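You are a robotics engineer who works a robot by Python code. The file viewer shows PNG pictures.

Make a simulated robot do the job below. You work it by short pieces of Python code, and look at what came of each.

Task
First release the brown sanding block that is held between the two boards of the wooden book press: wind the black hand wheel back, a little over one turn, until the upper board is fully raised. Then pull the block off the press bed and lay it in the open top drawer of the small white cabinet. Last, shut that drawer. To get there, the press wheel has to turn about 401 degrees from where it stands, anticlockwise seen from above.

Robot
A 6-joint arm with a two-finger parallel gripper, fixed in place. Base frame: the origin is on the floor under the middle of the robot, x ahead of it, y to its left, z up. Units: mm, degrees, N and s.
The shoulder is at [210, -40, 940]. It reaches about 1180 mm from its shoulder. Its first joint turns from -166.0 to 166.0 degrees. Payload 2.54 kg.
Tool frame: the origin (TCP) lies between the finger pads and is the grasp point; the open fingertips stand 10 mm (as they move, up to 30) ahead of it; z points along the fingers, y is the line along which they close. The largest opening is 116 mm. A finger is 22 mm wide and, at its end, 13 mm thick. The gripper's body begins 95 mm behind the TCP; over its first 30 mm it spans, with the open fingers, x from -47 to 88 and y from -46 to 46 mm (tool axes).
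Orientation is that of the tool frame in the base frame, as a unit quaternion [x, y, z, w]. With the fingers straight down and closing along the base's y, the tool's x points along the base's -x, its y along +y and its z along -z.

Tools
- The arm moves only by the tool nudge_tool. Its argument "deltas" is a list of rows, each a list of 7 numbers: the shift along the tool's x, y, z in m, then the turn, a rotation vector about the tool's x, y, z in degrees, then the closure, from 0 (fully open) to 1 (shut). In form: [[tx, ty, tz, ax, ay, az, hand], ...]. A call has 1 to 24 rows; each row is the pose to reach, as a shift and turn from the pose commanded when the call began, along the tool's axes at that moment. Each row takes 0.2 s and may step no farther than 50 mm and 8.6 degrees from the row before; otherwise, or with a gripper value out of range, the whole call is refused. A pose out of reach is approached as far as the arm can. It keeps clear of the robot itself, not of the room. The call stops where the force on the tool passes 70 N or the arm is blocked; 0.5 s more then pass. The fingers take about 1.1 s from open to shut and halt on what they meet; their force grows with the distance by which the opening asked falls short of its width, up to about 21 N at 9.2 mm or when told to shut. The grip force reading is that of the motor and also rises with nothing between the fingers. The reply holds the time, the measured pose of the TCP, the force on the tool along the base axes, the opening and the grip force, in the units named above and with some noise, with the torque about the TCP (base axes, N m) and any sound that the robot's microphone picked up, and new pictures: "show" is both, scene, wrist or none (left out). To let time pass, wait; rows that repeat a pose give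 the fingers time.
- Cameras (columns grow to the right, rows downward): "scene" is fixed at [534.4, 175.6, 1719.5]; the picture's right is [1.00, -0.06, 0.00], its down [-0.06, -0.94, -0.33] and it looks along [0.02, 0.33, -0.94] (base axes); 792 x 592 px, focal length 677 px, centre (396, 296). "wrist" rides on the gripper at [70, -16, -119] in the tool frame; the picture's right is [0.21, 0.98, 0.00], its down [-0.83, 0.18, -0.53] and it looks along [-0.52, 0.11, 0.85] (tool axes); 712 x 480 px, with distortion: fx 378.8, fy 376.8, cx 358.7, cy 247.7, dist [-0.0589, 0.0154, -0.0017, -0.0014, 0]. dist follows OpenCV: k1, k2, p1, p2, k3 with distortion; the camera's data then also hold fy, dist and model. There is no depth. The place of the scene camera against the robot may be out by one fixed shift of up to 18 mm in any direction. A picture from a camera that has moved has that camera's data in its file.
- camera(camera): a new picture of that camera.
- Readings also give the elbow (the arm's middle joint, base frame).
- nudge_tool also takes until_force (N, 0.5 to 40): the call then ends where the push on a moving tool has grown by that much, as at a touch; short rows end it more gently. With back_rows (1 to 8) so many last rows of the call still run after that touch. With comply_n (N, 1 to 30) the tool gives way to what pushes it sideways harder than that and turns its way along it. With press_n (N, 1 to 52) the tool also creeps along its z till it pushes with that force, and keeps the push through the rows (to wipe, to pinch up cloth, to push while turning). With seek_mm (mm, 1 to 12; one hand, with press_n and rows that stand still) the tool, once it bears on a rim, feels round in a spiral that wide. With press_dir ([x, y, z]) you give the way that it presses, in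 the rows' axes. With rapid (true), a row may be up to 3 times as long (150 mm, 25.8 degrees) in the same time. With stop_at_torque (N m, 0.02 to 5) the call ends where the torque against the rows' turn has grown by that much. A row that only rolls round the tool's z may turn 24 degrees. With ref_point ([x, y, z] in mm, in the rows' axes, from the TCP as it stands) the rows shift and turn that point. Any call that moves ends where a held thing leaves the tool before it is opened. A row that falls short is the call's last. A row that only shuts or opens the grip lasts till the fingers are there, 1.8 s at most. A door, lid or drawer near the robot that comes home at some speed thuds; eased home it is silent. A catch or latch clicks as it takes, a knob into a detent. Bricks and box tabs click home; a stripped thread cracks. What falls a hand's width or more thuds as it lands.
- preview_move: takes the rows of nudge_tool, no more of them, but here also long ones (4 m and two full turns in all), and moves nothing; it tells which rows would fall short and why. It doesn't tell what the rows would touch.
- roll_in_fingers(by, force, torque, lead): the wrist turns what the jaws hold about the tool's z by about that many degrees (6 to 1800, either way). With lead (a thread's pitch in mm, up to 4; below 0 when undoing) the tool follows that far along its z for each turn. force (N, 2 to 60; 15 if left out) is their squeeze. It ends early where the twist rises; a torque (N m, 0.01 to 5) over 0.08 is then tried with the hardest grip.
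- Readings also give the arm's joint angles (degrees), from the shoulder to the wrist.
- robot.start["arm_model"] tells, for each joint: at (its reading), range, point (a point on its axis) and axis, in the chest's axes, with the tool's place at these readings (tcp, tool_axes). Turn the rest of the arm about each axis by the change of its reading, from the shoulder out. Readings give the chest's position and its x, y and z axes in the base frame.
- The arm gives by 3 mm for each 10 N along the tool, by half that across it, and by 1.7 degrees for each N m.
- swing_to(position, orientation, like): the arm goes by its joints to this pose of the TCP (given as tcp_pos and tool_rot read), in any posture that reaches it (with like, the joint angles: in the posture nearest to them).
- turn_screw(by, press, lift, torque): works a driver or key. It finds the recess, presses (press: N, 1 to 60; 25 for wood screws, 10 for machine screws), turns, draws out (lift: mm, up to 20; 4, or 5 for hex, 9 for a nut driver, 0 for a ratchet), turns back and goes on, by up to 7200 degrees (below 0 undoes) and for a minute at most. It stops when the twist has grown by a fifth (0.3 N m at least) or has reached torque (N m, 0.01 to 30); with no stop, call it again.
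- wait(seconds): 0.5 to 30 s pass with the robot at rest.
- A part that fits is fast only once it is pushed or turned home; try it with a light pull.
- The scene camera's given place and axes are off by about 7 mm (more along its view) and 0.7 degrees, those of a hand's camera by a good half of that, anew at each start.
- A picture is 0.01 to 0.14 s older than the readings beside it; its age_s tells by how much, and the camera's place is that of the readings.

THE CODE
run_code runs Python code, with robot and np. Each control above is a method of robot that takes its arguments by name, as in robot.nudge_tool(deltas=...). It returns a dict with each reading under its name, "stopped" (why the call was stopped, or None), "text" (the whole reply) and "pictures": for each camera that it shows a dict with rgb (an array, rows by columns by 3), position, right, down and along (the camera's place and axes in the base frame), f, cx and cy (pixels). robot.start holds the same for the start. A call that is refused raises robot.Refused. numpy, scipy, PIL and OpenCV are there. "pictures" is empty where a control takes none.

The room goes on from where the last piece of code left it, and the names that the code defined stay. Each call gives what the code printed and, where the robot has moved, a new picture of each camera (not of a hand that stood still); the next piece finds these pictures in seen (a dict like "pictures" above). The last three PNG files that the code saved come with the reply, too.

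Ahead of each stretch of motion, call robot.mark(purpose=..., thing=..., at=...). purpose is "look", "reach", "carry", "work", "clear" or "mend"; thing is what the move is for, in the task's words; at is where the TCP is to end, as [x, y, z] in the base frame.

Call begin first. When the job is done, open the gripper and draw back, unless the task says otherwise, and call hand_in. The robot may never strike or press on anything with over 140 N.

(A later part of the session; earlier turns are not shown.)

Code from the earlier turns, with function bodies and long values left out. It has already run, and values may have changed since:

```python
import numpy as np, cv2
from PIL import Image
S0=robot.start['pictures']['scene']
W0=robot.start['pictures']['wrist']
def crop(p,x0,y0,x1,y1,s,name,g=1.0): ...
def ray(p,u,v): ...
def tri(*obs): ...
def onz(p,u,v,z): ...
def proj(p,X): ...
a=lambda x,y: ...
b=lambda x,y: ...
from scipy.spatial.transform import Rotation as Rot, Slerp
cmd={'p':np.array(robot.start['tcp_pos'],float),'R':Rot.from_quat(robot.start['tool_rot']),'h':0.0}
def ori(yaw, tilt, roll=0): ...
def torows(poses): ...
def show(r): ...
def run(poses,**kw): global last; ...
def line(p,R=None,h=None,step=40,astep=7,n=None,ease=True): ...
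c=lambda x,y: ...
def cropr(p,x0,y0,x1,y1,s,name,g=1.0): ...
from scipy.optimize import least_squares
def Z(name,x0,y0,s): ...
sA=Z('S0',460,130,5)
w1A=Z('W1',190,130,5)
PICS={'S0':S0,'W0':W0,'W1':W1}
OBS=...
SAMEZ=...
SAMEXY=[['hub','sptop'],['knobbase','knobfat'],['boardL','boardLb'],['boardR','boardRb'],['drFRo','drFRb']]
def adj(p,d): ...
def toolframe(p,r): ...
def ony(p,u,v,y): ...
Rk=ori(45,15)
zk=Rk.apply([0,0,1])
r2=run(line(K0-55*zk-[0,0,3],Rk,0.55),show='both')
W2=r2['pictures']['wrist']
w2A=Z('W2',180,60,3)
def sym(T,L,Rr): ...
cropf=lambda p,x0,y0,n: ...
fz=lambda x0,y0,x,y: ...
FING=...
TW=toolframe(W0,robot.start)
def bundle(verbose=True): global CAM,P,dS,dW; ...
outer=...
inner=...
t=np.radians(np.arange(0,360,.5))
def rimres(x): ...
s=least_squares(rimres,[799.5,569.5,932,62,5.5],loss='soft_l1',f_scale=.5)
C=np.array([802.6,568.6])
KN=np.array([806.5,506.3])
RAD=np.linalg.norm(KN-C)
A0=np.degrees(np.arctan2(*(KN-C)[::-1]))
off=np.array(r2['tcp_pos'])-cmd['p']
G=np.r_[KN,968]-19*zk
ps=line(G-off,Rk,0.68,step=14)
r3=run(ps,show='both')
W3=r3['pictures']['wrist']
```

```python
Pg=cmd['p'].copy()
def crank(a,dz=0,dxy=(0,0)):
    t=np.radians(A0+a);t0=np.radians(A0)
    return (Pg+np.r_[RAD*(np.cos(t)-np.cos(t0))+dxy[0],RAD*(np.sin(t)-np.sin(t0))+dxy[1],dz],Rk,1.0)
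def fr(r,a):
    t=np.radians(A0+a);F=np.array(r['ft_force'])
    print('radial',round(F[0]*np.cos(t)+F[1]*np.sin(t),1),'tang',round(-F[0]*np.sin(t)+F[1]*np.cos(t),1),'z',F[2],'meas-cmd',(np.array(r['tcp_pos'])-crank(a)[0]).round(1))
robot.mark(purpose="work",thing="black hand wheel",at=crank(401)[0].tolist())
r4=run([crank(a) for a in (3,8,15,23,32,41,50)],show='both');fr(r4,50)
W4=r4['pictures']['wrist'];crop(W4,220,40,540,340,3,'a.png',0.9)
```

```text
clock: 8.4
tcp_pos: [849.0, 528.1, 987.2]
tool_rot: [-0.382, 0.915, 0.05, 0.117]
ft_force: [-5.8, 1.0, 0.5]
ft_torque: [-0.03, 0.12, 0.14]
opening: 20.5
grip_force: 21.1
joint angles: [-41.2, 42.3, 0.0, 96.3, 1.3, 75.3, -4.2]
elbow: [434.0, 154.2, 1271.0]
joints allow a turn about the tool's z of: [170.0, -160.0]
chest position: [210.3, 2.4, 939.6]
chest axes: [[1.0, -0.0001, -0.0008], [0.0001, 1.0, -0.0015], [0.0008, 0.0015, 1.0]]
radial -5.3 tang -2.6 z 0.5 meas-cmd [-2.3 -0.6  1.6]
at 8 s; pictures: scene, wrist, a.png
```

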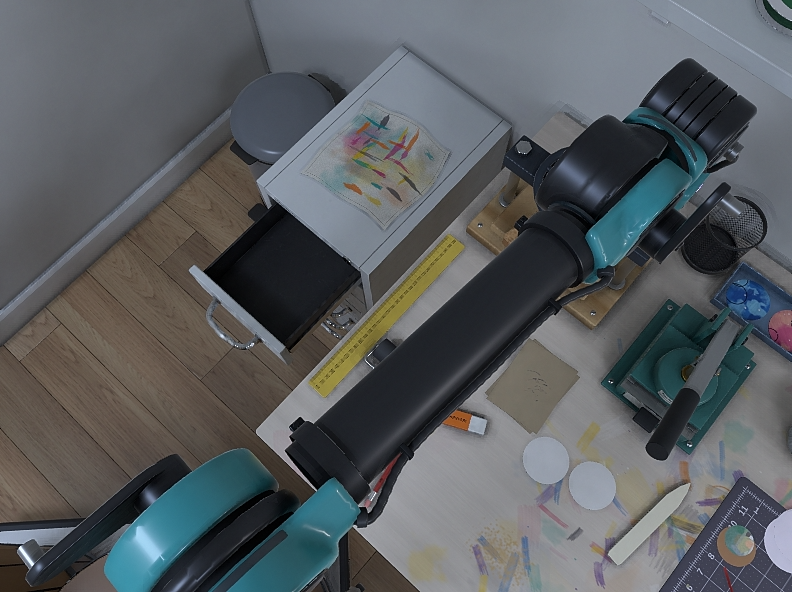

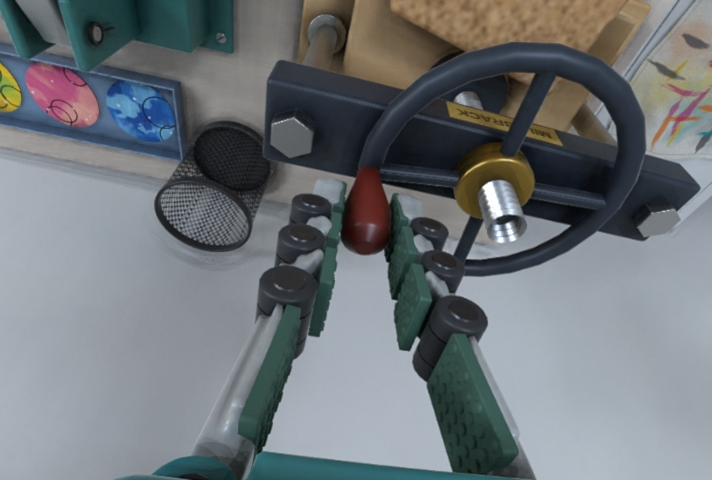

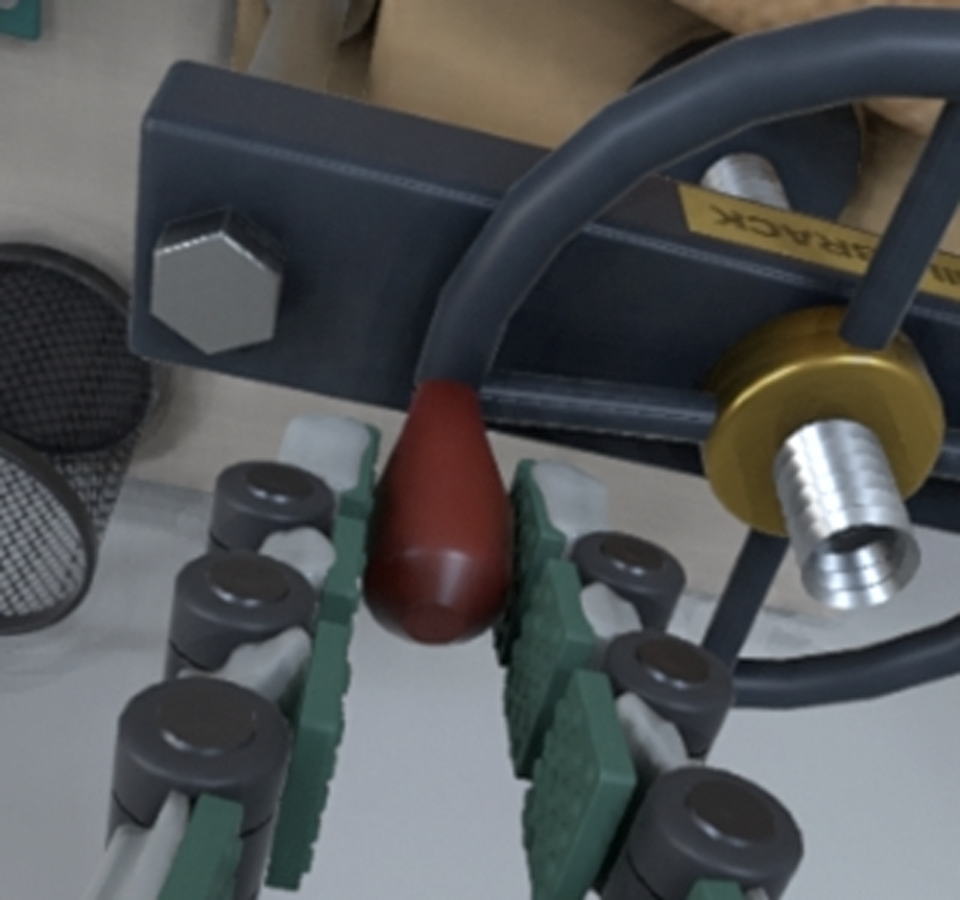

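```python
r5=run([crank(a,dz=-0.7,dxy=(-0.5,0)) for a in (55,64,75,86,97,108,119,130,141,150)],show='both');fr(r5,150)
W5=r5['pictures']['wrist'];crop(W5,220,40,540,340,3,'a.png',0.9)
```

```text
clock: 10.2
tcp_pos: [866.1, 575.2, 986.1]
tool_rot: [-0.379, 0.916, 0.047, 0.122]
ft_force: [2.9, 0.9, -0.1]
ft_torque: [0.06, -0.09, 0.02]
opening: 20.5
grip_force: 20.7
joint angles: [-43.1, 49.8, 0.0, 90.5, 0.0, 74.9, -1.7]
elbow: [459.2, 192.1, 1226.6]
joints allow a turn about the tool's z of: [170.0, -170.0]
the wrist leant on something, up to 71 N
chest position: [211.1, 0.6, 937.6]
chest axes: [[1.0, 0.0012, -0.0005], [-0.0012, 1.0, 0.0007], [0.0005, -0.0007, 1.0]]
hardest press of base, trunk or arm so far: 69 N
stops so far: 1
stopped in row 7: the arm was blocked (hand on something outside); the commanded pose is now the measured one
radial 2.1 tang -2.2 z -0.1 meas-cmd [ 37.3 -46.5   0.5]
at 10 s; hardest press of base, trunk or arm so far: 69 N; pictures: scene, wrist, a.png
```

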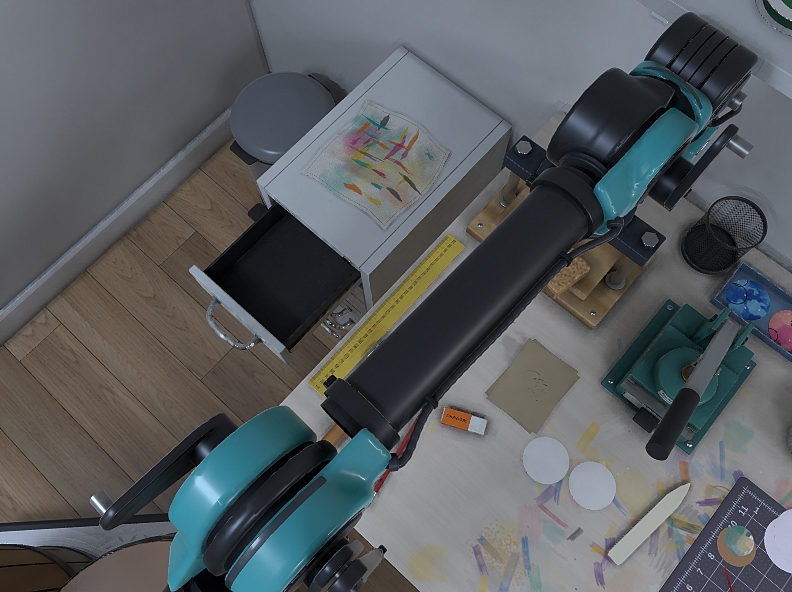

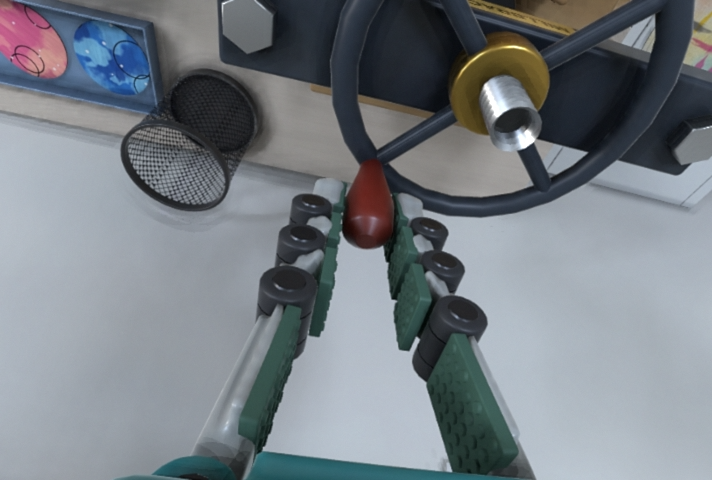

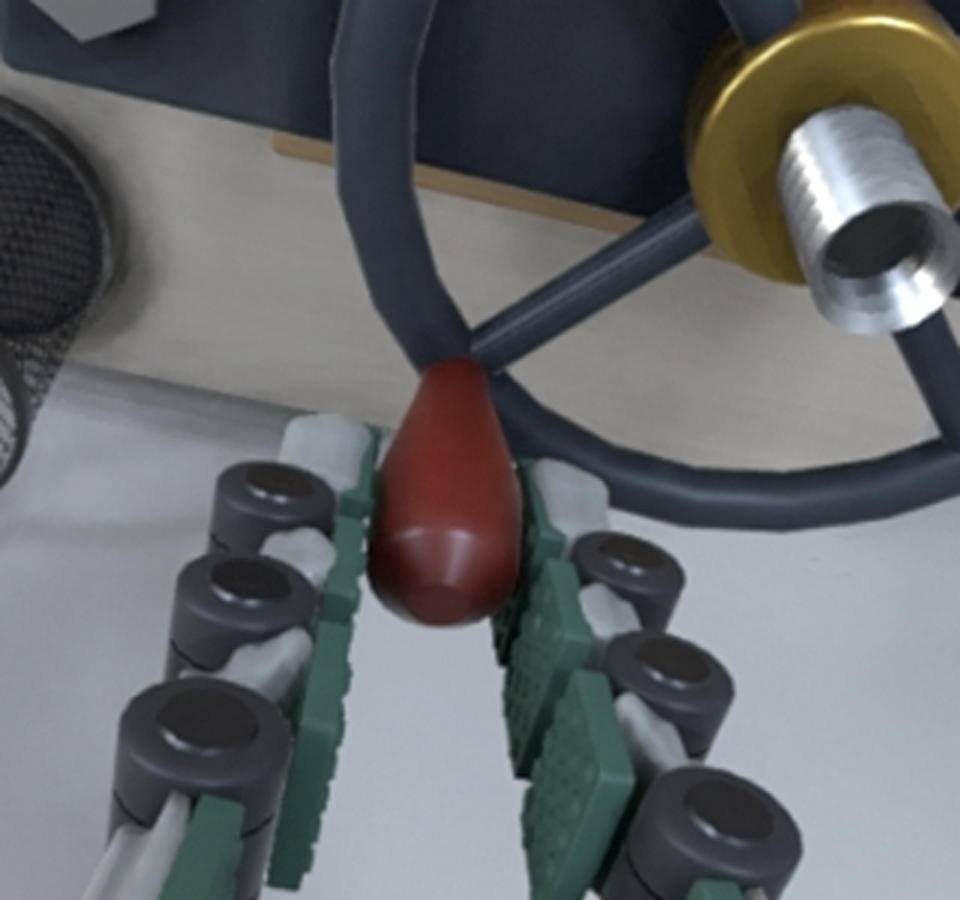

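```python
S5=r5['pictures']['scene']
f=lambda p:cv2.resize((255*(p['rgb'][0:170,590:792]/255.)**0.8).astype(np.uint8),None,fx=3,fy=3,interpolation=cv2.INTER_CUBIC)
Image.fromarray(np.vstack([np.hstack([f(S0),f(S5)]),np.hstack([f(r4['pictures']['scene']),np.clip(4*np.abs(f(S0).astype(int)-f(S5)),0,255).astype(np.uint8)])])).save('a.png')
print('bracket',*tri((CAM['S0'],658,18),(CAM['W1'],331,455),(CAM['W2'],411,446)))
nn=np.array([-.708,-.706]);uu=np.array([.706,-.708])
def un(X): X=np.array(X,float);return np.r_[(X[:2]-C)@uu,(X[:2]-C)@nn,X[2]].round(1)
print(un(tri((CAM['S0'],658,18),(CAM['W1'],331,455),(CAM['W2'],411,446))[0]))
for z in (1100,1150,1200,1250):
    print(z,[un(onz(CAM['S0'],u,v,z)) for u,v in [(637,0),(792,98),(668,0),(792,78)]])
print('wall foot',un(onz(CAM['S0'],566,110,757)),un(P['cabBR']))
z5=Rot.from_quat(r5['tool_rot']).apply([0,0,1])
for d in (0,95,130,180,245): X=np.array(r5['tcp_pos'])-d*z5;print(d,un(X),proj(CAM['S0'],X).round())
```

```text
bracket [ 901.9  759.3 1018. ] [0.9 1.1 0.5]
[ -64.9 -204.9 1018. ]
1100 [array([ -78. , -131.5, 1100. ]), array([ 118.9, -132.2, 1100. ]), array([ -52. , -154.1, 1100. ]), array([ 105.8, -154.1, 1100. ])]
1150 [array([ -63.5,  -83.1, 1150. ]), array([ 117.4,  -83.7, 1150. ]), array([ -39.5, -103.8, 1150. ]), array([ 105.3, -103.7, 1150. ])]
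1200 [array([ -48.8,  -34.7, 1200. ]), array([ 115.8,  -35.3, 1200. ]), array([ -27.1,  -53.6, 1200. ]), array([ 104.8,  -53.5, 1200. ])]
1250 [array([ -34.3,   13.7, 1250. ]), array([ 114.3,   13.1, 1250. ]), array([ -14.6,   -3.3, 1250. ]), array([ 104.3,   -3.3, 1250. ])]
wall foot [-135.1 -202.5  757. ] [-226.5 -206.6  613.7]
0 [ 40.2 -49.6 986.1] [[648. 162.]]
95 [  39.6  -25.  1077.9] [[663. 133.]]
130 [  39.4  -15.9 1111.7] [[670. 120.]]
180 [  39.    -3.  1159.9] [[680. 100.]]
245 [  38.6   13.9 1222.7] [[697.  68.]]
at 10 s; hardest press of base, trunk or arm so far: 69 N; pictures: a.png
```

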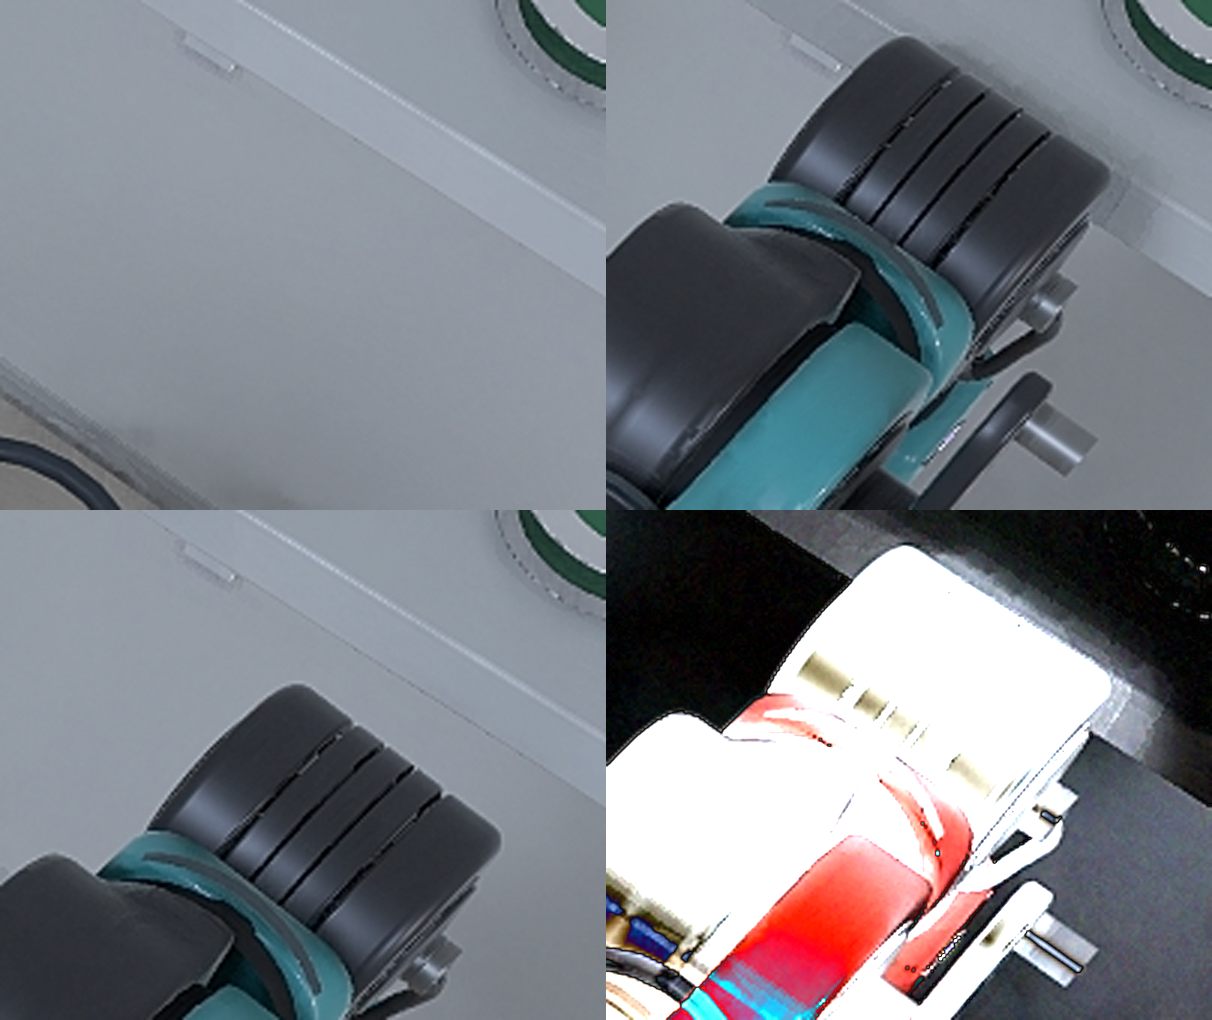

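```python
def knob_seen(r,px,z=986):
    W=adj(r['pictures']['wrist'],dW);X=onz(W,*px,z);R=Rot.from_quat(r['tool_rot'])
    d=X[:2]-C;ang=(np.degrees(np.arctan2(d[1],d[0]))-A0)%360
    print('knob',X,'r',np.linalg.norm(d).round(1),'turned',ang.round(1),'in tool (z=968)',R.inv().apply(np.r_[X[:2],968]-r['tcp_pos']).round(1));return X,ang
k3=lambda x,y:(220+(x+.5)/3-.5,40+(y+.5)/3-.5)
for z in (984,986):
    knob_seen(r3,k3(428,640),z);knob_seen(r4,k3(436,623),z);knob_seen(r5,k3(440,604),z)
knob_seen(r3,k3(444,410),938);knob_seen(r4,k3(448,395),938);knob_seen(r5,k3(453,372),938)
for r_,px in ((r4,k3(858,564)),(r5,k3(884,268))):
    o,d=ray(adj(r_['pictures']['wrist'],dW),*px);s_=((C-o[:2])@d[:2])/(d[:2]@d[:2]);print('spindle top',(o+s_*d).round(1))
Rk2=ori(45,30);zk2=Rk2.apply([0,0,1])
def crank2(a,R=Rk2,dxy=(0,0),dz=0):
    t=np.radians(A0+a);return (np.r_[C+RAD*np.array([np.cos(t),np.sin(t)])+dxy,968+dz]-19*R.apply([0,0,1]),R,1.0)
print(robot.preview_move(deltas=torows([crank2(a) for a in range(100,420,30)]))['text'])
print(min(un(crank2(a)[0]-245*zk2)[1] for a in range(90,410,5)))
```

```text
knob [808.9 508.2 984. ] r 60.7 turned 2.4 in tool (z=968) [-1.4 -0.3 18.4]
knob [851.9 532.  984. ] r 61.4 turned 49.8 in tool (z=968) [ 0.2  0.6 19.8]
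knob [867.1 574.6 984. ] r 64.8 turned 91.7 in tool (z=968) [ 4.4 -1.  17.6]
knob [807.7 506.4 986. ] r 62.4 turned 1.1 in tool (z=968) [ 0.7 -0.7 17.8]
knob [850.7 530.3 986. ] r 61.5 turned 47.9 in tool (z=968) [ 2.2  0.3 19.3]
knob [865.9 572.9 986. ] r 63.4 turned 90.3 in tool (z=968) [ 6.4 -1.4 17. ]
knob [806.7 505.3 938. ] r 63.4 turned 0.1 in tool (z=968) [ 2.1 -0.8 17.4]
knob [849.9 529.1 938. ] r 61.6 turned 46.6 in tool (z=968) [ 3.5  0.  18.9]
knob [865.3 571.3 938. ] r 62.8 turned 88.9 in tool (z=968) [ 7.9 -2.1 16.6]
spindle top [803.4 568.5 964.5]
spindle top [804.9 568.7 965.1]
every row is in reach
69.6
at 10 s; hardest press of base, trunk or arm so far: 69 N; pictures: scene, wrist
```

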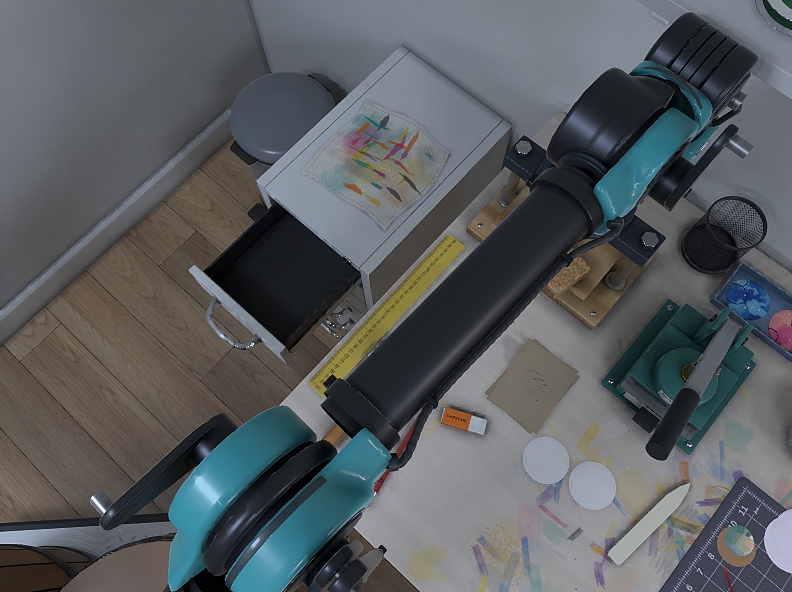

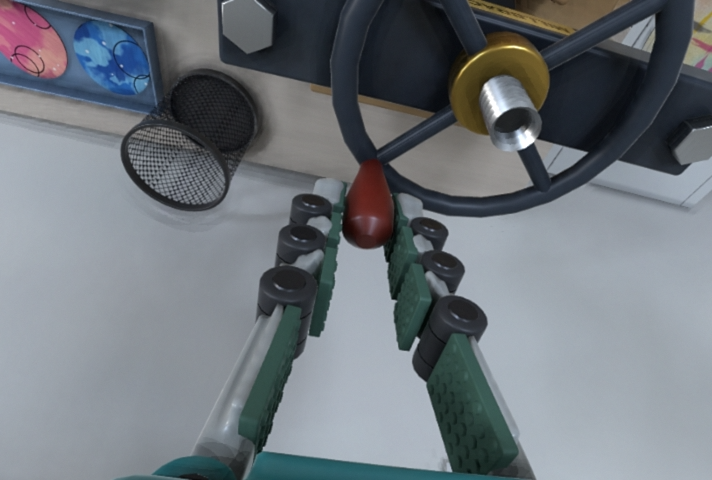

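```python
def crank3(a,tilt=30,x0=0,dxy=(0,0),z=970):
    R=ori(45,tilt);t=np.radians(A0+a)
    return (np.r_[C+RAD*np.array([np.cos(t),np.sin(t)])+dxy,z]-R.apply([x0,0,18]),R,1.0)
print(cmd['p'],crank3(90,15,6,(1,0),968)[0])
robot.mark(purpose="mend",thing="black hand wheel: lean the wrist back from the shelf",at=crank3(92,30,5)[0].tolist())
r6=run([crank3(90,19,6,(1,0),968),crank3(90,25,5.5,(1,0),968.5),crank3(92,30,5,(1,0),969)],show='wrist')
if r6['stopped'] is None:
    robot.mark(purpose="work",thing="black hand wheel",at=crank3(401)[0].tolist())
    r6=run([crank3(a,30,x0,(0.5,0)) for a,x0 in [(97,4.5),(105,4),(115,3),(125,2),(136,1.5),(147,1),(158,0.5),(169,0),(178,0)]],show='both');fr(r6,178)
W6=r6['pictures']['wrist'];crop(W6,220,40,540,340,3,'a.png',0.9)
```

```text
[866.1 575.2 986.1] [866.70384758 573.30384758 986.93957914]
clock: 11.3
tcp_pos: [863.4, 572.4, 985.8]
tool_rot: [-0.37, 0.893, 0.099, 0.238]
ft_force: [-3.7, -0.3, 0.3]
ft_torque: [-0.02, 0.03, 0.02]
opening: 20.5
grip_force: 20.7
joint angles: [-42.8, 39.8, 0.0, 101.8, 1.3, 60.3, -2.5]
elbow: [418.7, 153.9, 1283.9]
joints allow a turn about the tool's z of: [170.0, -170.0]
the wrist leant on something, up to 36 N
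chest position: [210.0, 1.2, 939.0]
chest axes: [[1.0, 0.0, -0.0008], [0.0, 1.0, -0.0013], [0.0008, 0.0013, 1.0]]
hardest press of base, trunk or arm so far: 69 N
stops so far: 1
clock: 13.6
tcp_pos: [797.6, 625.0, 985.5]
tool_rot: [-0.37, 0.892, 0.096, 0.24]
ft_force: [3.7, -0.8, 2.6]
ft_torque: [0.03, -0.08, 0.14]
opening: 20.5
grip_force: 20.9
joint angles: [-49.2, 38.7, 0.0, 102.9, -2.8, 59.9, 4.9]
elbow: [392.6, 170.8, 1287.4]
joints allow a turn about the tool's z of: [160.0, -170.0]
chest position: [210.0, 1.2, 939.0]
chest axes: [[1.0, -0.0001, -0.0009], [0.0001, 1.0, -0.0013], [0.0009, 0.0013, 1.0]]
hardest press of base, trunk or arm so far: 69 N
stops so far: 1
radial -0.9 tang -3.7 z 2.6 meas-cmd [-1.7 -3.2 -0.1]
at 14 s; hardest press of base, trunk or arm so far: 69 N; pictures: scene, wrist, a.png
```

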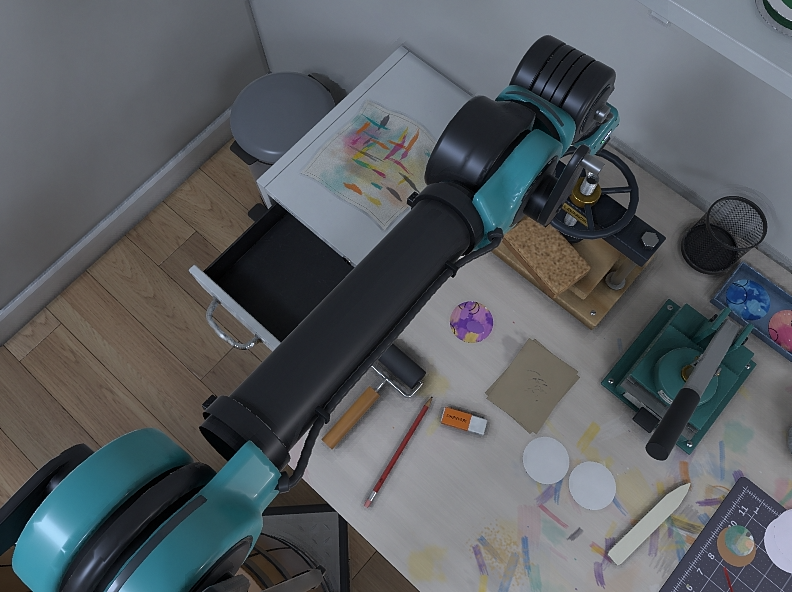

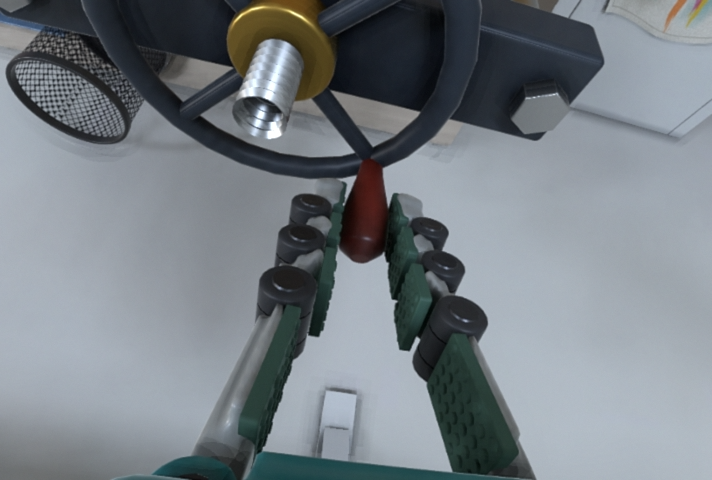

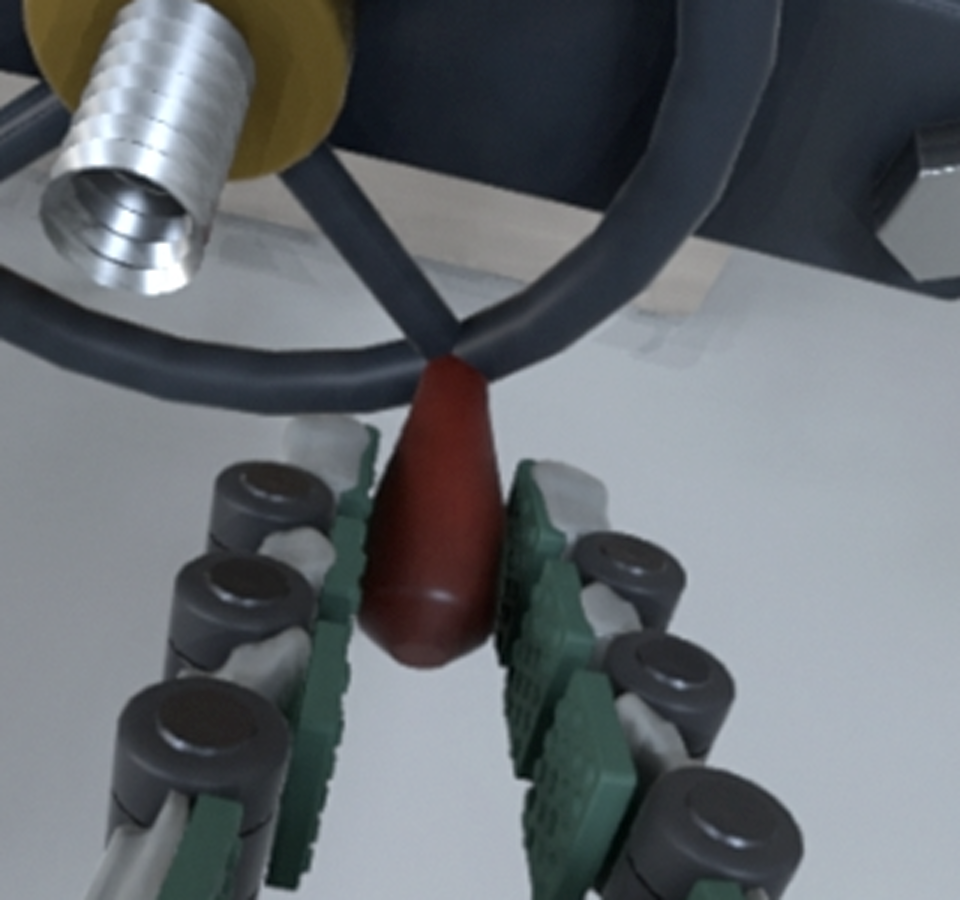

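```python
knob_seen(r6,k3(454,374),938);knob_seen(r6,k3(425,652),986)
r7=run([crank3(a,30,0,(0.3,0)) for a in (184,194,206,218,230,242,254,266,275)],show='both');fr(r7,275)
W7=r7['pictures']['wrist'];crop(W7,220,40,540,340,3,'a.png',0.9)
```

```text
knob [805.6 631.6 938. ] r 63.1 turned 173.7 in tool (z=968) [-0.2 -0.9 20.3]
knob [805.1 632.3 986. ] r 63.7 turned 174.2 in tool (z=968) [-0.3 -0.  20.4]
clock: 15.9
tcp_pos: [728.8, 556.3, 984.1]
tool_rot: [-0.374, 0.892, 0.102, 0.233]
ft_force: [-18.7, 2.1, -0.6]
ft_torque: [0.02, 0.34, 0.39]
opening: 20.5
grip_force: 21.1
joint angles: [-49.4, 26.4, 0.0, 110.6, -1.7, 60.5, 4.3]
elbow: [338.7, 109.0, 1338.6]
joints allow a turn about the tool's z of: [160.0, -170.0]
chest position: [210.0, 1.4, 939.1]
chest axes: [[1.0, 0.0001, -0.0002], [-0.0001, 1.0, -0.0014], [0.0002, 0.0014, 1.0]]
hardest press of base, trunk or arm so far: 69 N
stops so far: 1
radial 18.2 tang -4.9 z -0.6 meas-cmd [-10.5  -0.1  -1.5]
at 16 s; hardest press of base, trunk or arm so far: 69 N; pictures: scene, wrist, a.png
```

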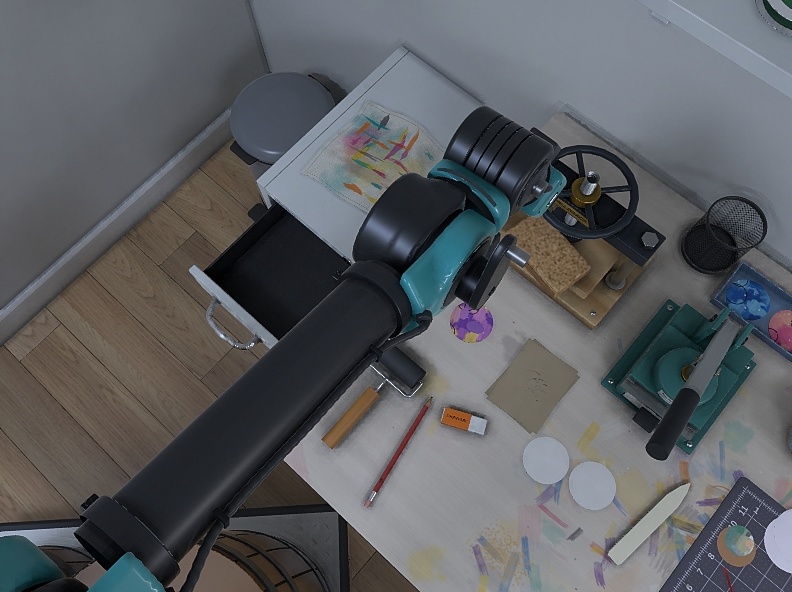

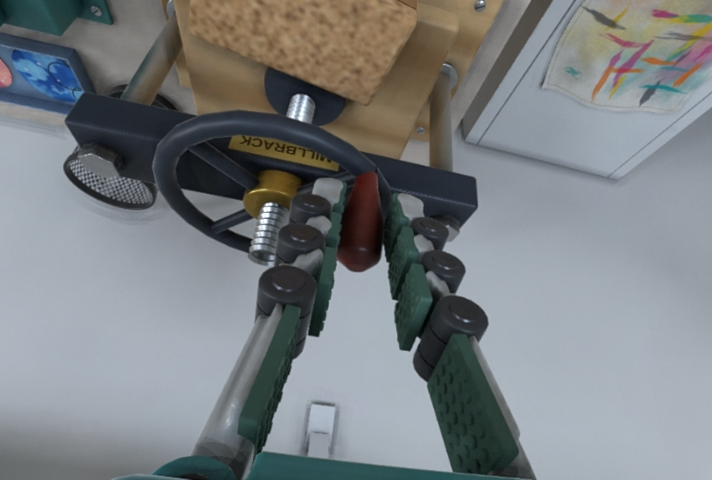

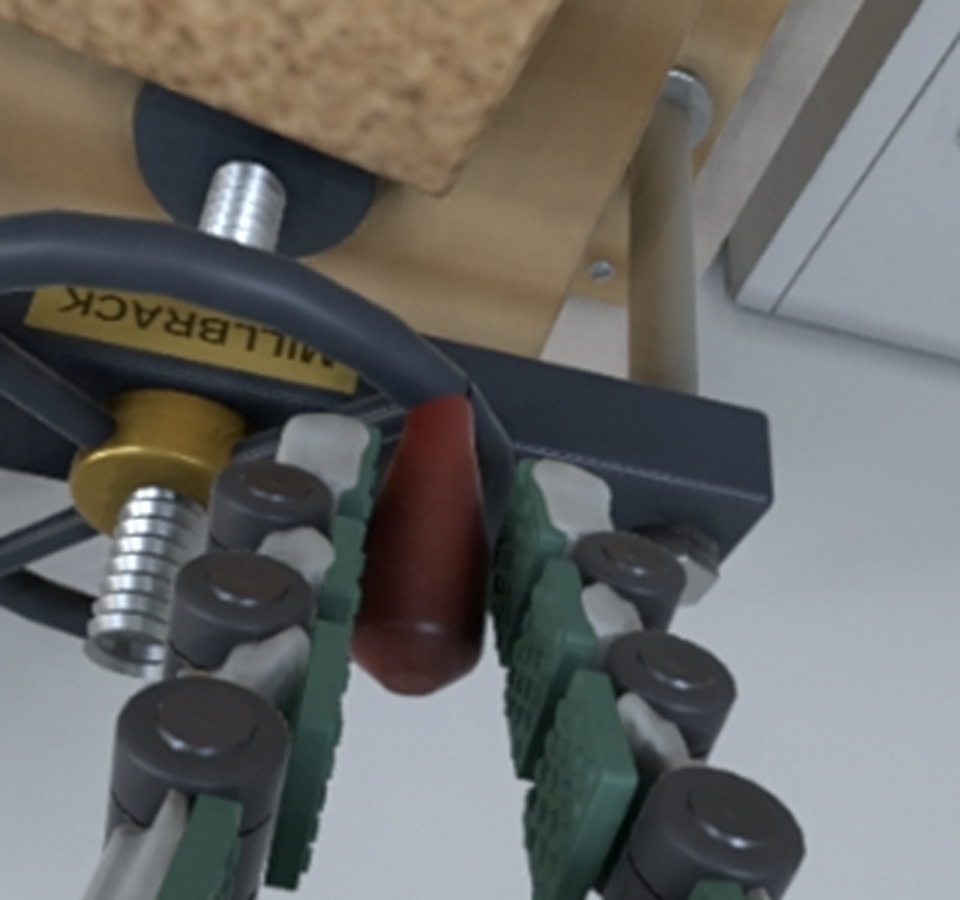

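```python
knob_seen(r7,k3(440,412),938);knob_seen(r7,k3(413,680),986)
print(cmd['p'],r7['tcp_pos'])
for r_,px in ((r6,k3(124,230)),(r7,k3(135,645))):
    o,d=ray(adj(r_['pictures']['wrist'],dW),*px);s_=((C-o[:2])@d[:2])/(d[:2]@d[:2]);print('spindle top',(o+s_*d).round(1))
W=adj(W7,dW);print('hub seen',onz(W,*k3(156,478),934.5),'pred px',proj(W,P['hub']),k3(156,478))
```

```text
knob [741.3 567.3 938. ] r 61.3 turned 267.6 in tool (z=968) [-6.5 -1.4 22.2]
knob [740.5 567.4 986. ] r 62.1 turned 267.5 in tool (z=968) [-6.1 -0.7 21.9]
[734.81301667 552.92107687 985.58845727] [728.8, 556.3, 984.1]
spindle top [802.1 569.4 969.2]
spindle top [802.6 568.6 967.2]
hub seen [801.8 563.3 934.5] pred px [[277.58337616 204.49213008]] (271.6666666666667, 199.0)
at 16 s; hardest press of base, trunk or arm so far: 69 N; pictures: none, as the robot has not moved
```

```python
e45=np.array([.7071,.7071])
def cr(a,L,ex=(0,0)): return crank3(a,30,0,-L*e45+np.array(ex))
r8=run([cr(a,L,ex) for a,L,ex in [(274,6,(-1,0)),(284,5.5,(-1,0)),(296,4.5,(-1,0)),(308,3,(-1,0)),(320,2,(-.5,0)),(332,1,(-.5,0)),(344,0,(0,0)),(356,0,(0,0)),(367,-.5,(0,0)),(377,-1,(0,0)),(385,-1,(0,0))]],show='both');fr(r8,385);print(cmd['p'])
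W8=r8['pictures']['wrist'];crop(W8,220,40,540,340,3,'a.png',0.9)
```

```text
clock: 18.5
tcp_pos: [825.4, 509.2, 984.0]
tool_rot: [-0.371, 0.892, 0.099, 0.238]
ft_force: [-5.8, 3.9, 3.3]
ft_torque: [0.04, 0.12, 0.24]
opening: 20.5
grip_force: 20.8
joint angles: [-41.1, 30.7, 0.0, 108.3, 2.5, 60.2, -4.7]
elbow: [380.6, 107.3, 1324.6]
joints allow a turn about the tool's z of: [170.0, -160.0]
chest position: [210.5, 1.3, 939.0]
chest axes: [[1.0, 0.0, -0.0006], [0.0, 1.0, -0.0013], [0.0006, 0.0013, 1.0]]
hardest press of base, trunk or arm so far: 69 N
stops so far: 1
radial -6.2 tang -3.2 z 3.3 meas-cmd [-5.5 -1.7 -1.6]
[826.80685705 508.12837506 985.58845727]
at 19 s; hardest press of base, trunk or arm so far: 69 N; pictures: scene, wrist, a.png
```

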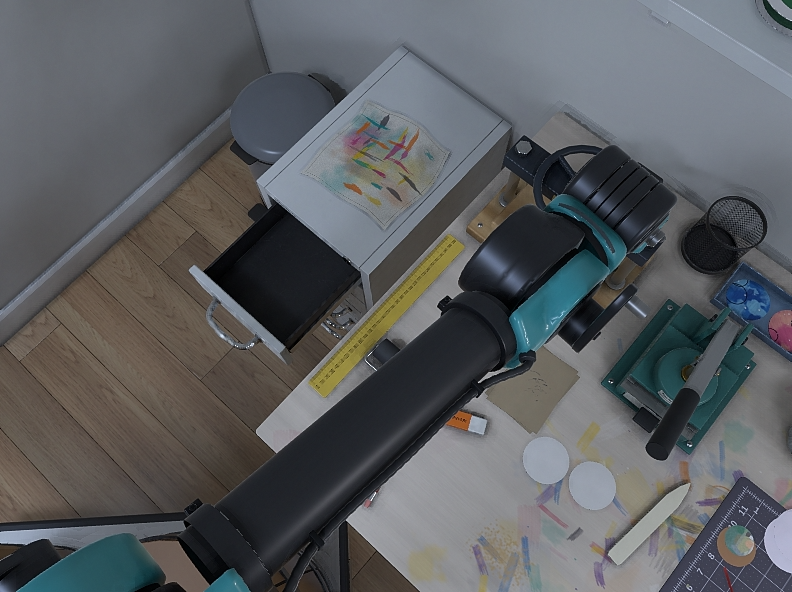

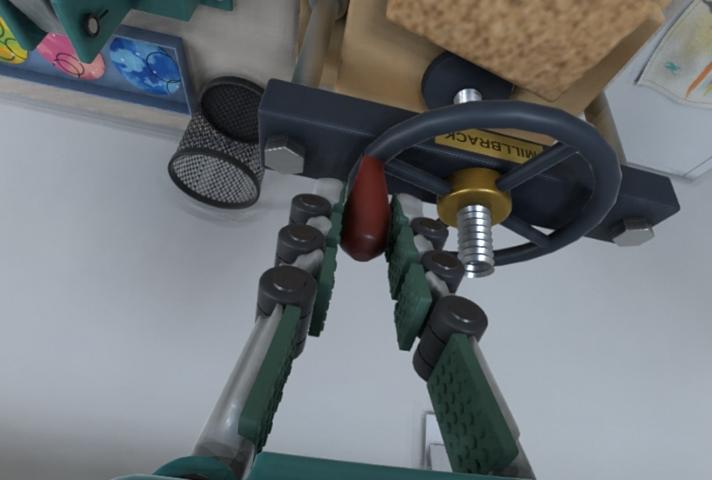

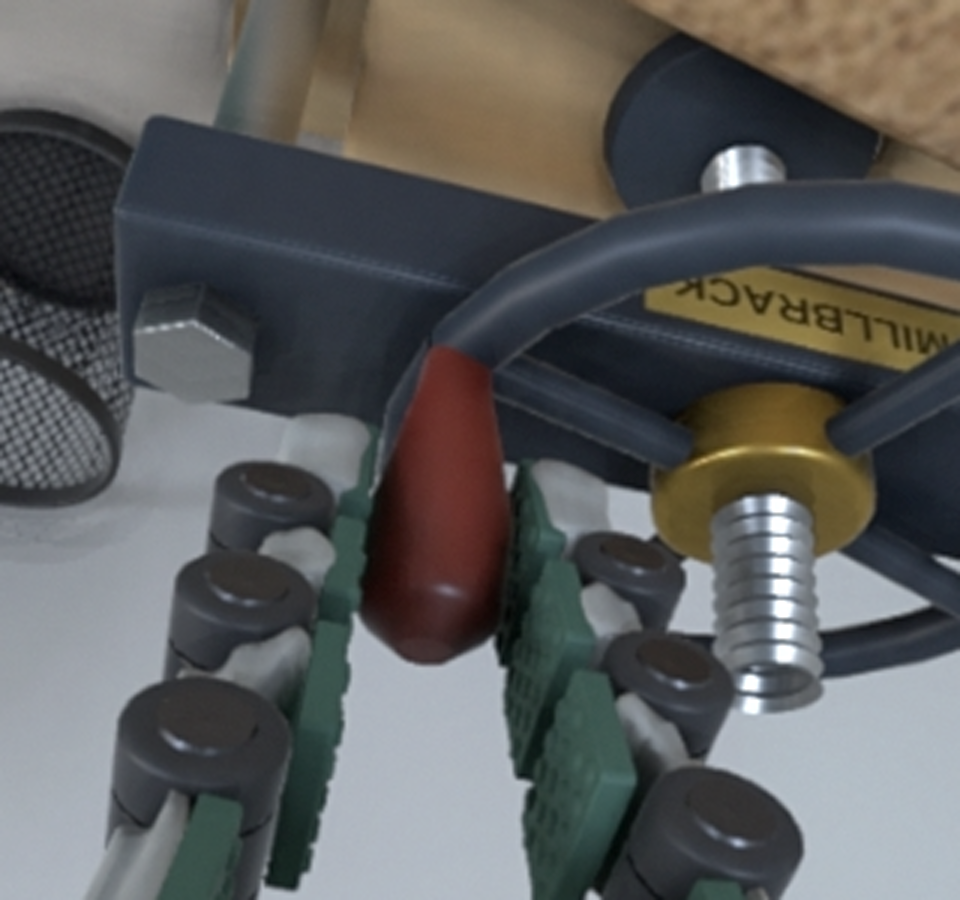

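```python
knob_seen(r8,k3(460,362),938);knob_seen(r8,k3(428,650),986)
r9=run([cr(a,-1,(-.5,.4)) for a in (388,391,394,397,400,402,404,406,408,410)],until_force=6,show='both');fr(r9,401);print(cmd['p'])
W9=r9['pictures']['wrist'];crop(W9,220,40,540,340,3,'a.png',0.9)
```

```text
knob [830.5 511.9 938. ] r 63.2 turned 22.6 in tool (z=968) [ 3.2 -1.7 16.6]
knob [831.2 513.2 986. ] r 62.3 turned 23.7 in tool (z=968) [ 2.  -1.3 17.3]
clock: 21.1
tcp_pos: [844.5, 523.3, 984.2]
tool_rot: [-0.369, 0.894, 0.097, 0.236]
ft_force: [-4.1, -0.7, 0.2]
ft_torque: [-0.03, 0.05, -0.02]
opening: 20.5
grip_force: 21.0
joint angles: [-41.0, 33.7, 0.0, 106.3, 2.1, 60.5, -4.4]
elbow: [397.2, 121.4, 1309.5]
joints allow a turn about the tool's z of: [170.0, -160.0]
chest position: [210.2, 1.4, 940.5]
chest axes: [[1.0, 0.0, -0.0008], [0.0, 1.0, -0.0012], [0.0008, 0.0012, 1.0]]
hardest press of base, trunk or arm so far: 69 N
stops so far: 1
stopped in row 10: the force on the tool changed by as much as was asked; the commanded pose now lies on the row's line, as far along as the tool got
radial -2.4 tang -3.4 z 0.2 meas-cmd [-0.4  2.  -1.4]
[844.5 523.3 984.2]
at 21 s; hardest press of base, trunk or arm so far: 69 N; pictures: scene, wrist, a.png
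```

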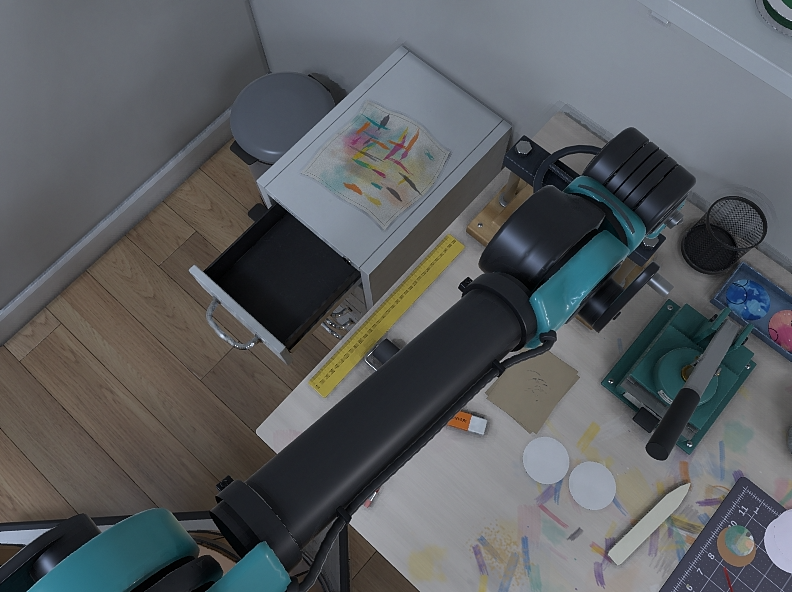

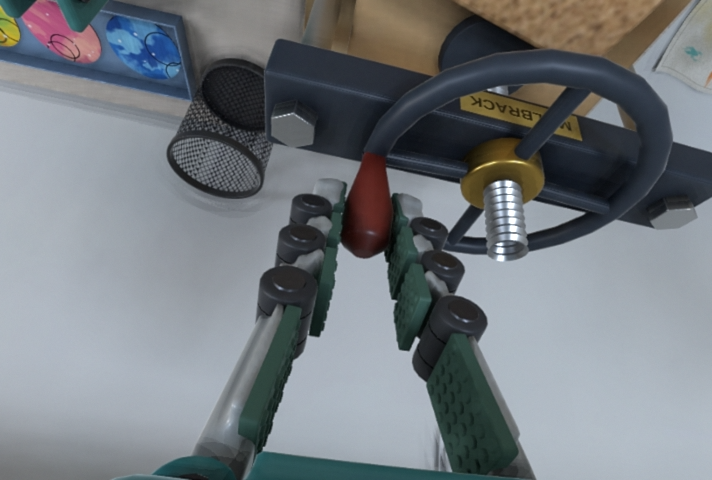

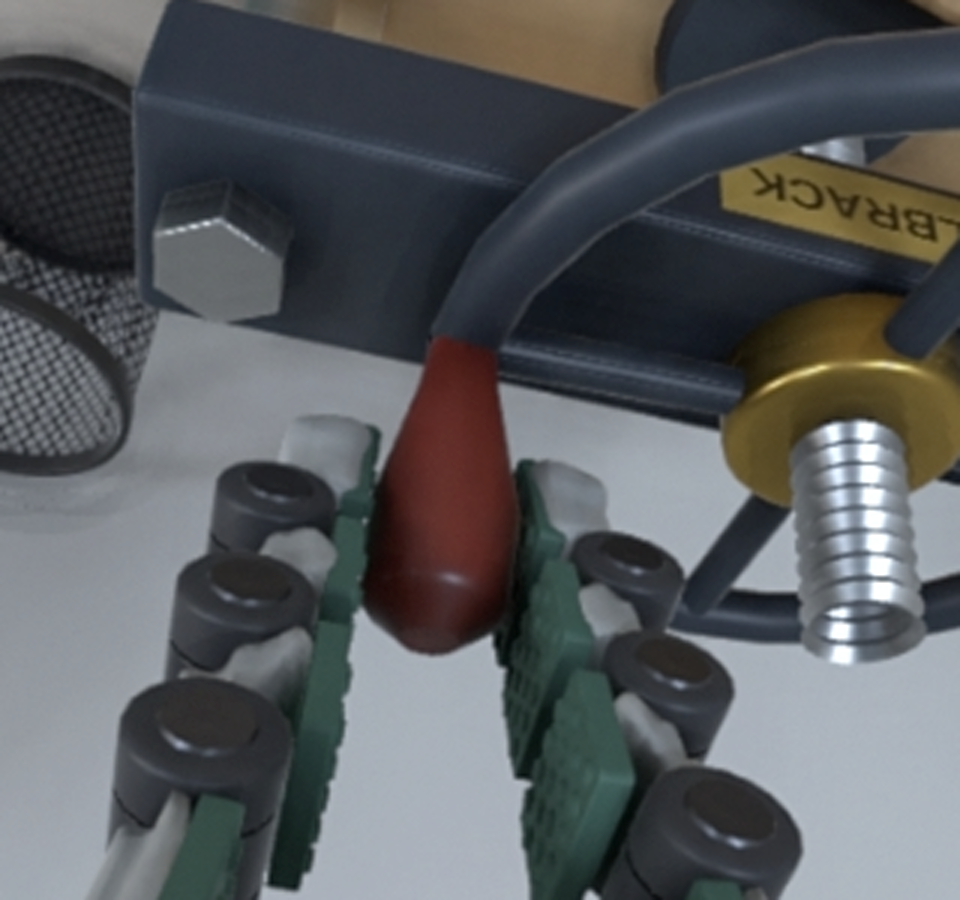

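```python
knob_seen(r9,k3(465,352),938);knob_seen(r9,k3(432,642),986)
for r_,px in ((r8,k3(772,688)),(r9,k3(863,630))):
    o,d=ray(adj(r_['pictures']['wrist'],dW),*px);s_=((C-o[:2])@d[:2])/(d[:2]@d[:2]);print('spindle top',(o+s_*d).round(1))
W=adj(W9,dW)
A=onz(W,*k3(505,360),932);B=onz(W,*k3(740,390),932);print('spoke dir',np.degrees(np.arctan2(*(A-B)[1::-1]))-A0)
A=onz(W,575,94,932);B=onz(W,*k3(700,600),932);print('cross spoke',np.degrees(np.arctan2(*(A-B)[1::-1]))-A0+90)
W=CAM['W2'];A=onz(W,*w2A(566,302)[1:],932);B=onz(W,*w2A(650,410)[1:],932);print('start spoke',np.degrees(np.arctan2(*(A-B)[1::-1]))-A0)
A=onz(W,*w2A(935,357)[1:],932);B=onz(W,*w2A(497,566)[1:],932);print('start cross spoke',np.degrees(np.arctan2(*(A-B)[1::-1]))-A0+90)
for k in ['blkLb','blkRb','blkLs','blkRs','blkLback','blkRback','boardL','boardR','boardLb','boltL','boltR','screwL','cabFL','cabFR','cabFLi','cabFRi','drFLo','drFLi','drFRo','drFRi','drFRb','hdlL','hdlR','rulerB','rulerD']: print(k,un(P[k]))
```

```text
knob [845.5 524.2 938. ] r 61.7 turned 40.4 in tool (z=968) [ 6.8 -0.1 14.8]
knob [846.5 525.8 986. ] r 61.3 turned 42.1 in tool (z=968) [ 5.2  0.4 15.7]
spindle top [803.7 568.2 971.3]
spindle top [802.9 568.5 971.6]
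spoke dir 49.20773670531969
cross spoke 41.634968484849495
start spoke -1.4674840649578016
start cross spoke 0.45683465651184463
blkLb [-53.   81.3 828.2]
blkRb [ 51.7 100.6 828. ]
blkLs [-52.4  82.5 845.8]
blkRs [ 52.  101.2 845. ]
blkLback [-40.9  27.  858.7]
blkRback [ 64.   45.4 856.2]
boardL [-82.1  67.3 828.4]
boardR [ 83.2  67.7 828.6]
boardLb [-82.4  67.5 810.8]
boltL [-9.940e+01  8.000e-01  9.303e+02]
boltR [1.003e+02 7.000e-01 9.305e+02]
screwL [-104.4   60.3  779.1]
cabFL [-504.5  190.1  613.7]
cabFR [-226.2  189.7  613.6]
cabFLi [-483.7  190.3  613.6]
cabFRi [-246.4  190.2  613.7]
drFLo [-480.9  388.3  588.8]
drFLi [-480.7  376.9  588.7]
drFRo [-249.7  390.5  588.7]
drFRi [-248.5  376.9  588.7]
drFRb [-249.9  390.8  504.9]
hdlL [-418.7  396.2  552. ]
hdlR [-310.7  394.9  552. ]
rulerB [-136.2   94.5  758.5]
rulerD [-135.8  405.   758.4]
at 21 s; hardest press of base, trunk or arm so far: 69 N; pictures: none, as the robot has not moved
```

```python
from scipy.interpolate import CubicSpline, PchipInterpolator
def base(u,n,z): return np.r_[C+u*uu+n*nn,z]
def path(wps,step=35,astep=6.5,n=None):
    # wps: list of (p,R,h); smooth curve from the commanded pose
    ps=[cmd['p']]+[np.array(w[0],float) for w in wps];Rs=[cmd['R']]+[w[1] for w in wps];hs=[cmd['h']]+[w[2] for w in wps]
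    seg=[max(np.linalg.norm(ps[i+1]-ps[i])/step,np.degrees((Rs[i].inv()*Rs[i+1]).magnitude())/astep,1e-3) for i in range(len(wps))]
    s=np.r_[0,np.cumsum(seg)];f=PchipInterpolator(s,np.array(ps));sl=Slerp(s,Rot.concatenate(Rs))
    n=n or int(np.ceil(s[-1]))+1;w=np.ones(n)
    if n>2:w[0]=w[-1]=.5
    t=np.cumsum(w)/w.sum()*s[-1];t[-1]=s[-1]
    return [(f(x),sl(x),float(np.interp(x,s,hs))) for x in t]
cmd['R']=Rk2
robot.mark(purpose="clear",thing="red knob of the black hand wheel",at=(cmd['p']-40*zk2).tolist())
p0=cmd['p'].copy()
ra=run([(p0,Rk2,0.64),(p0-12*zk2,Rk2,0.64),(p0-40*zk2,Rk2,0.6)])
Rb=ori(34.5,18);zb=Rb.apply([0,0,1]);GB=np.array([758.1,517.5,860.])
robot.mark(purpose="reach",thing="brown sanding block",at=GB.tolist())
ps=path([(base(42,85,1010),ori(41,26),0.25),(base(15,100,965),ori(36,20),0.0),(GB-62*zb,Rb,0.0)],step=28)
print([un(p[0]) for p in ps])
r10=run(ps,show='both');print(cmd['p'])
W10=r10['pictures']['wrist'];crop(W10,150,0,590,340,2.5,'a.png',0.9)
```

```text
clock: 22.8
tcp_pos: [830.0, 508.8, 1020.0]
tool_rot: [-0.369, 0.892, 0.098, 0.24]
ft_force: [-0.1, 0.1, 0.1]
ft_torque: [-0.01, -0.02, -0.01]
opening: 46.6
grip_force: 0.1
joint angles: [-40.9, 29.7, 0.0, 103.7, 2.2, 59.9, -4.6]
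elbow: [376.8, 104.1, 1325.8]
joints allow a turn about the tool's z of: [170.0, -160.0]
chest position: [210.2, 1.3, 940.5]
chest axes: [[1.0, 0.0, -0.0009], [0.0, 1.0, -0.0011], [0.0009, 0.0011, 1.0]]
hardest press of base, trunk or arm so far: 69 N
stops so far: 1
[array([  59.3,   37.7, 1018.5]), array([  53.2,   63.9, 1015.9]), array([  44.4,   82.2, 1011.2]), array([ 31.3,  93.7, 999.2]), array([ 18.2, 100.3, 975.5]), array([ 12.4,  97.4, 953.2]), array([  5.4,  90.5, 930.7]), array([  1.3,  86.4, 919. ])]
clock: 24.9
tcp_pos: [743.0, 509.0, 919.5]
tool_rot: [-0.294, 0.943, 0.046, 0.151]
ft_force: [-0.1, 0.0, -0.3]
ft_torque: [0.02, 0.02, 0.0]
opening: 116.1
grip_force: 0.0
joint angles: [-47.1, 31.1, 0.0, 115.0, -4.2, 72.3, 13.1]
elbow: [367.3, 127.7, 1318.9]
joints allow a turn about the tool's z of: [160.0, -180.0]
chest position: [210.2, 1.4, 940.5]
chest axes: [[1.0, 0.0, -0.0008], [0.0, 1.0, -0.0012], [0.0008, 0.0012, 1.0]]
hardest press of base, trunk or arm so far: 69 N
stops so far: 1
[742.31052214 506.64819252 918.96550401]
at 25 s; hardest press of base, trunk or arm so far: 69 N; pictures: scene, wrist, a.png
```

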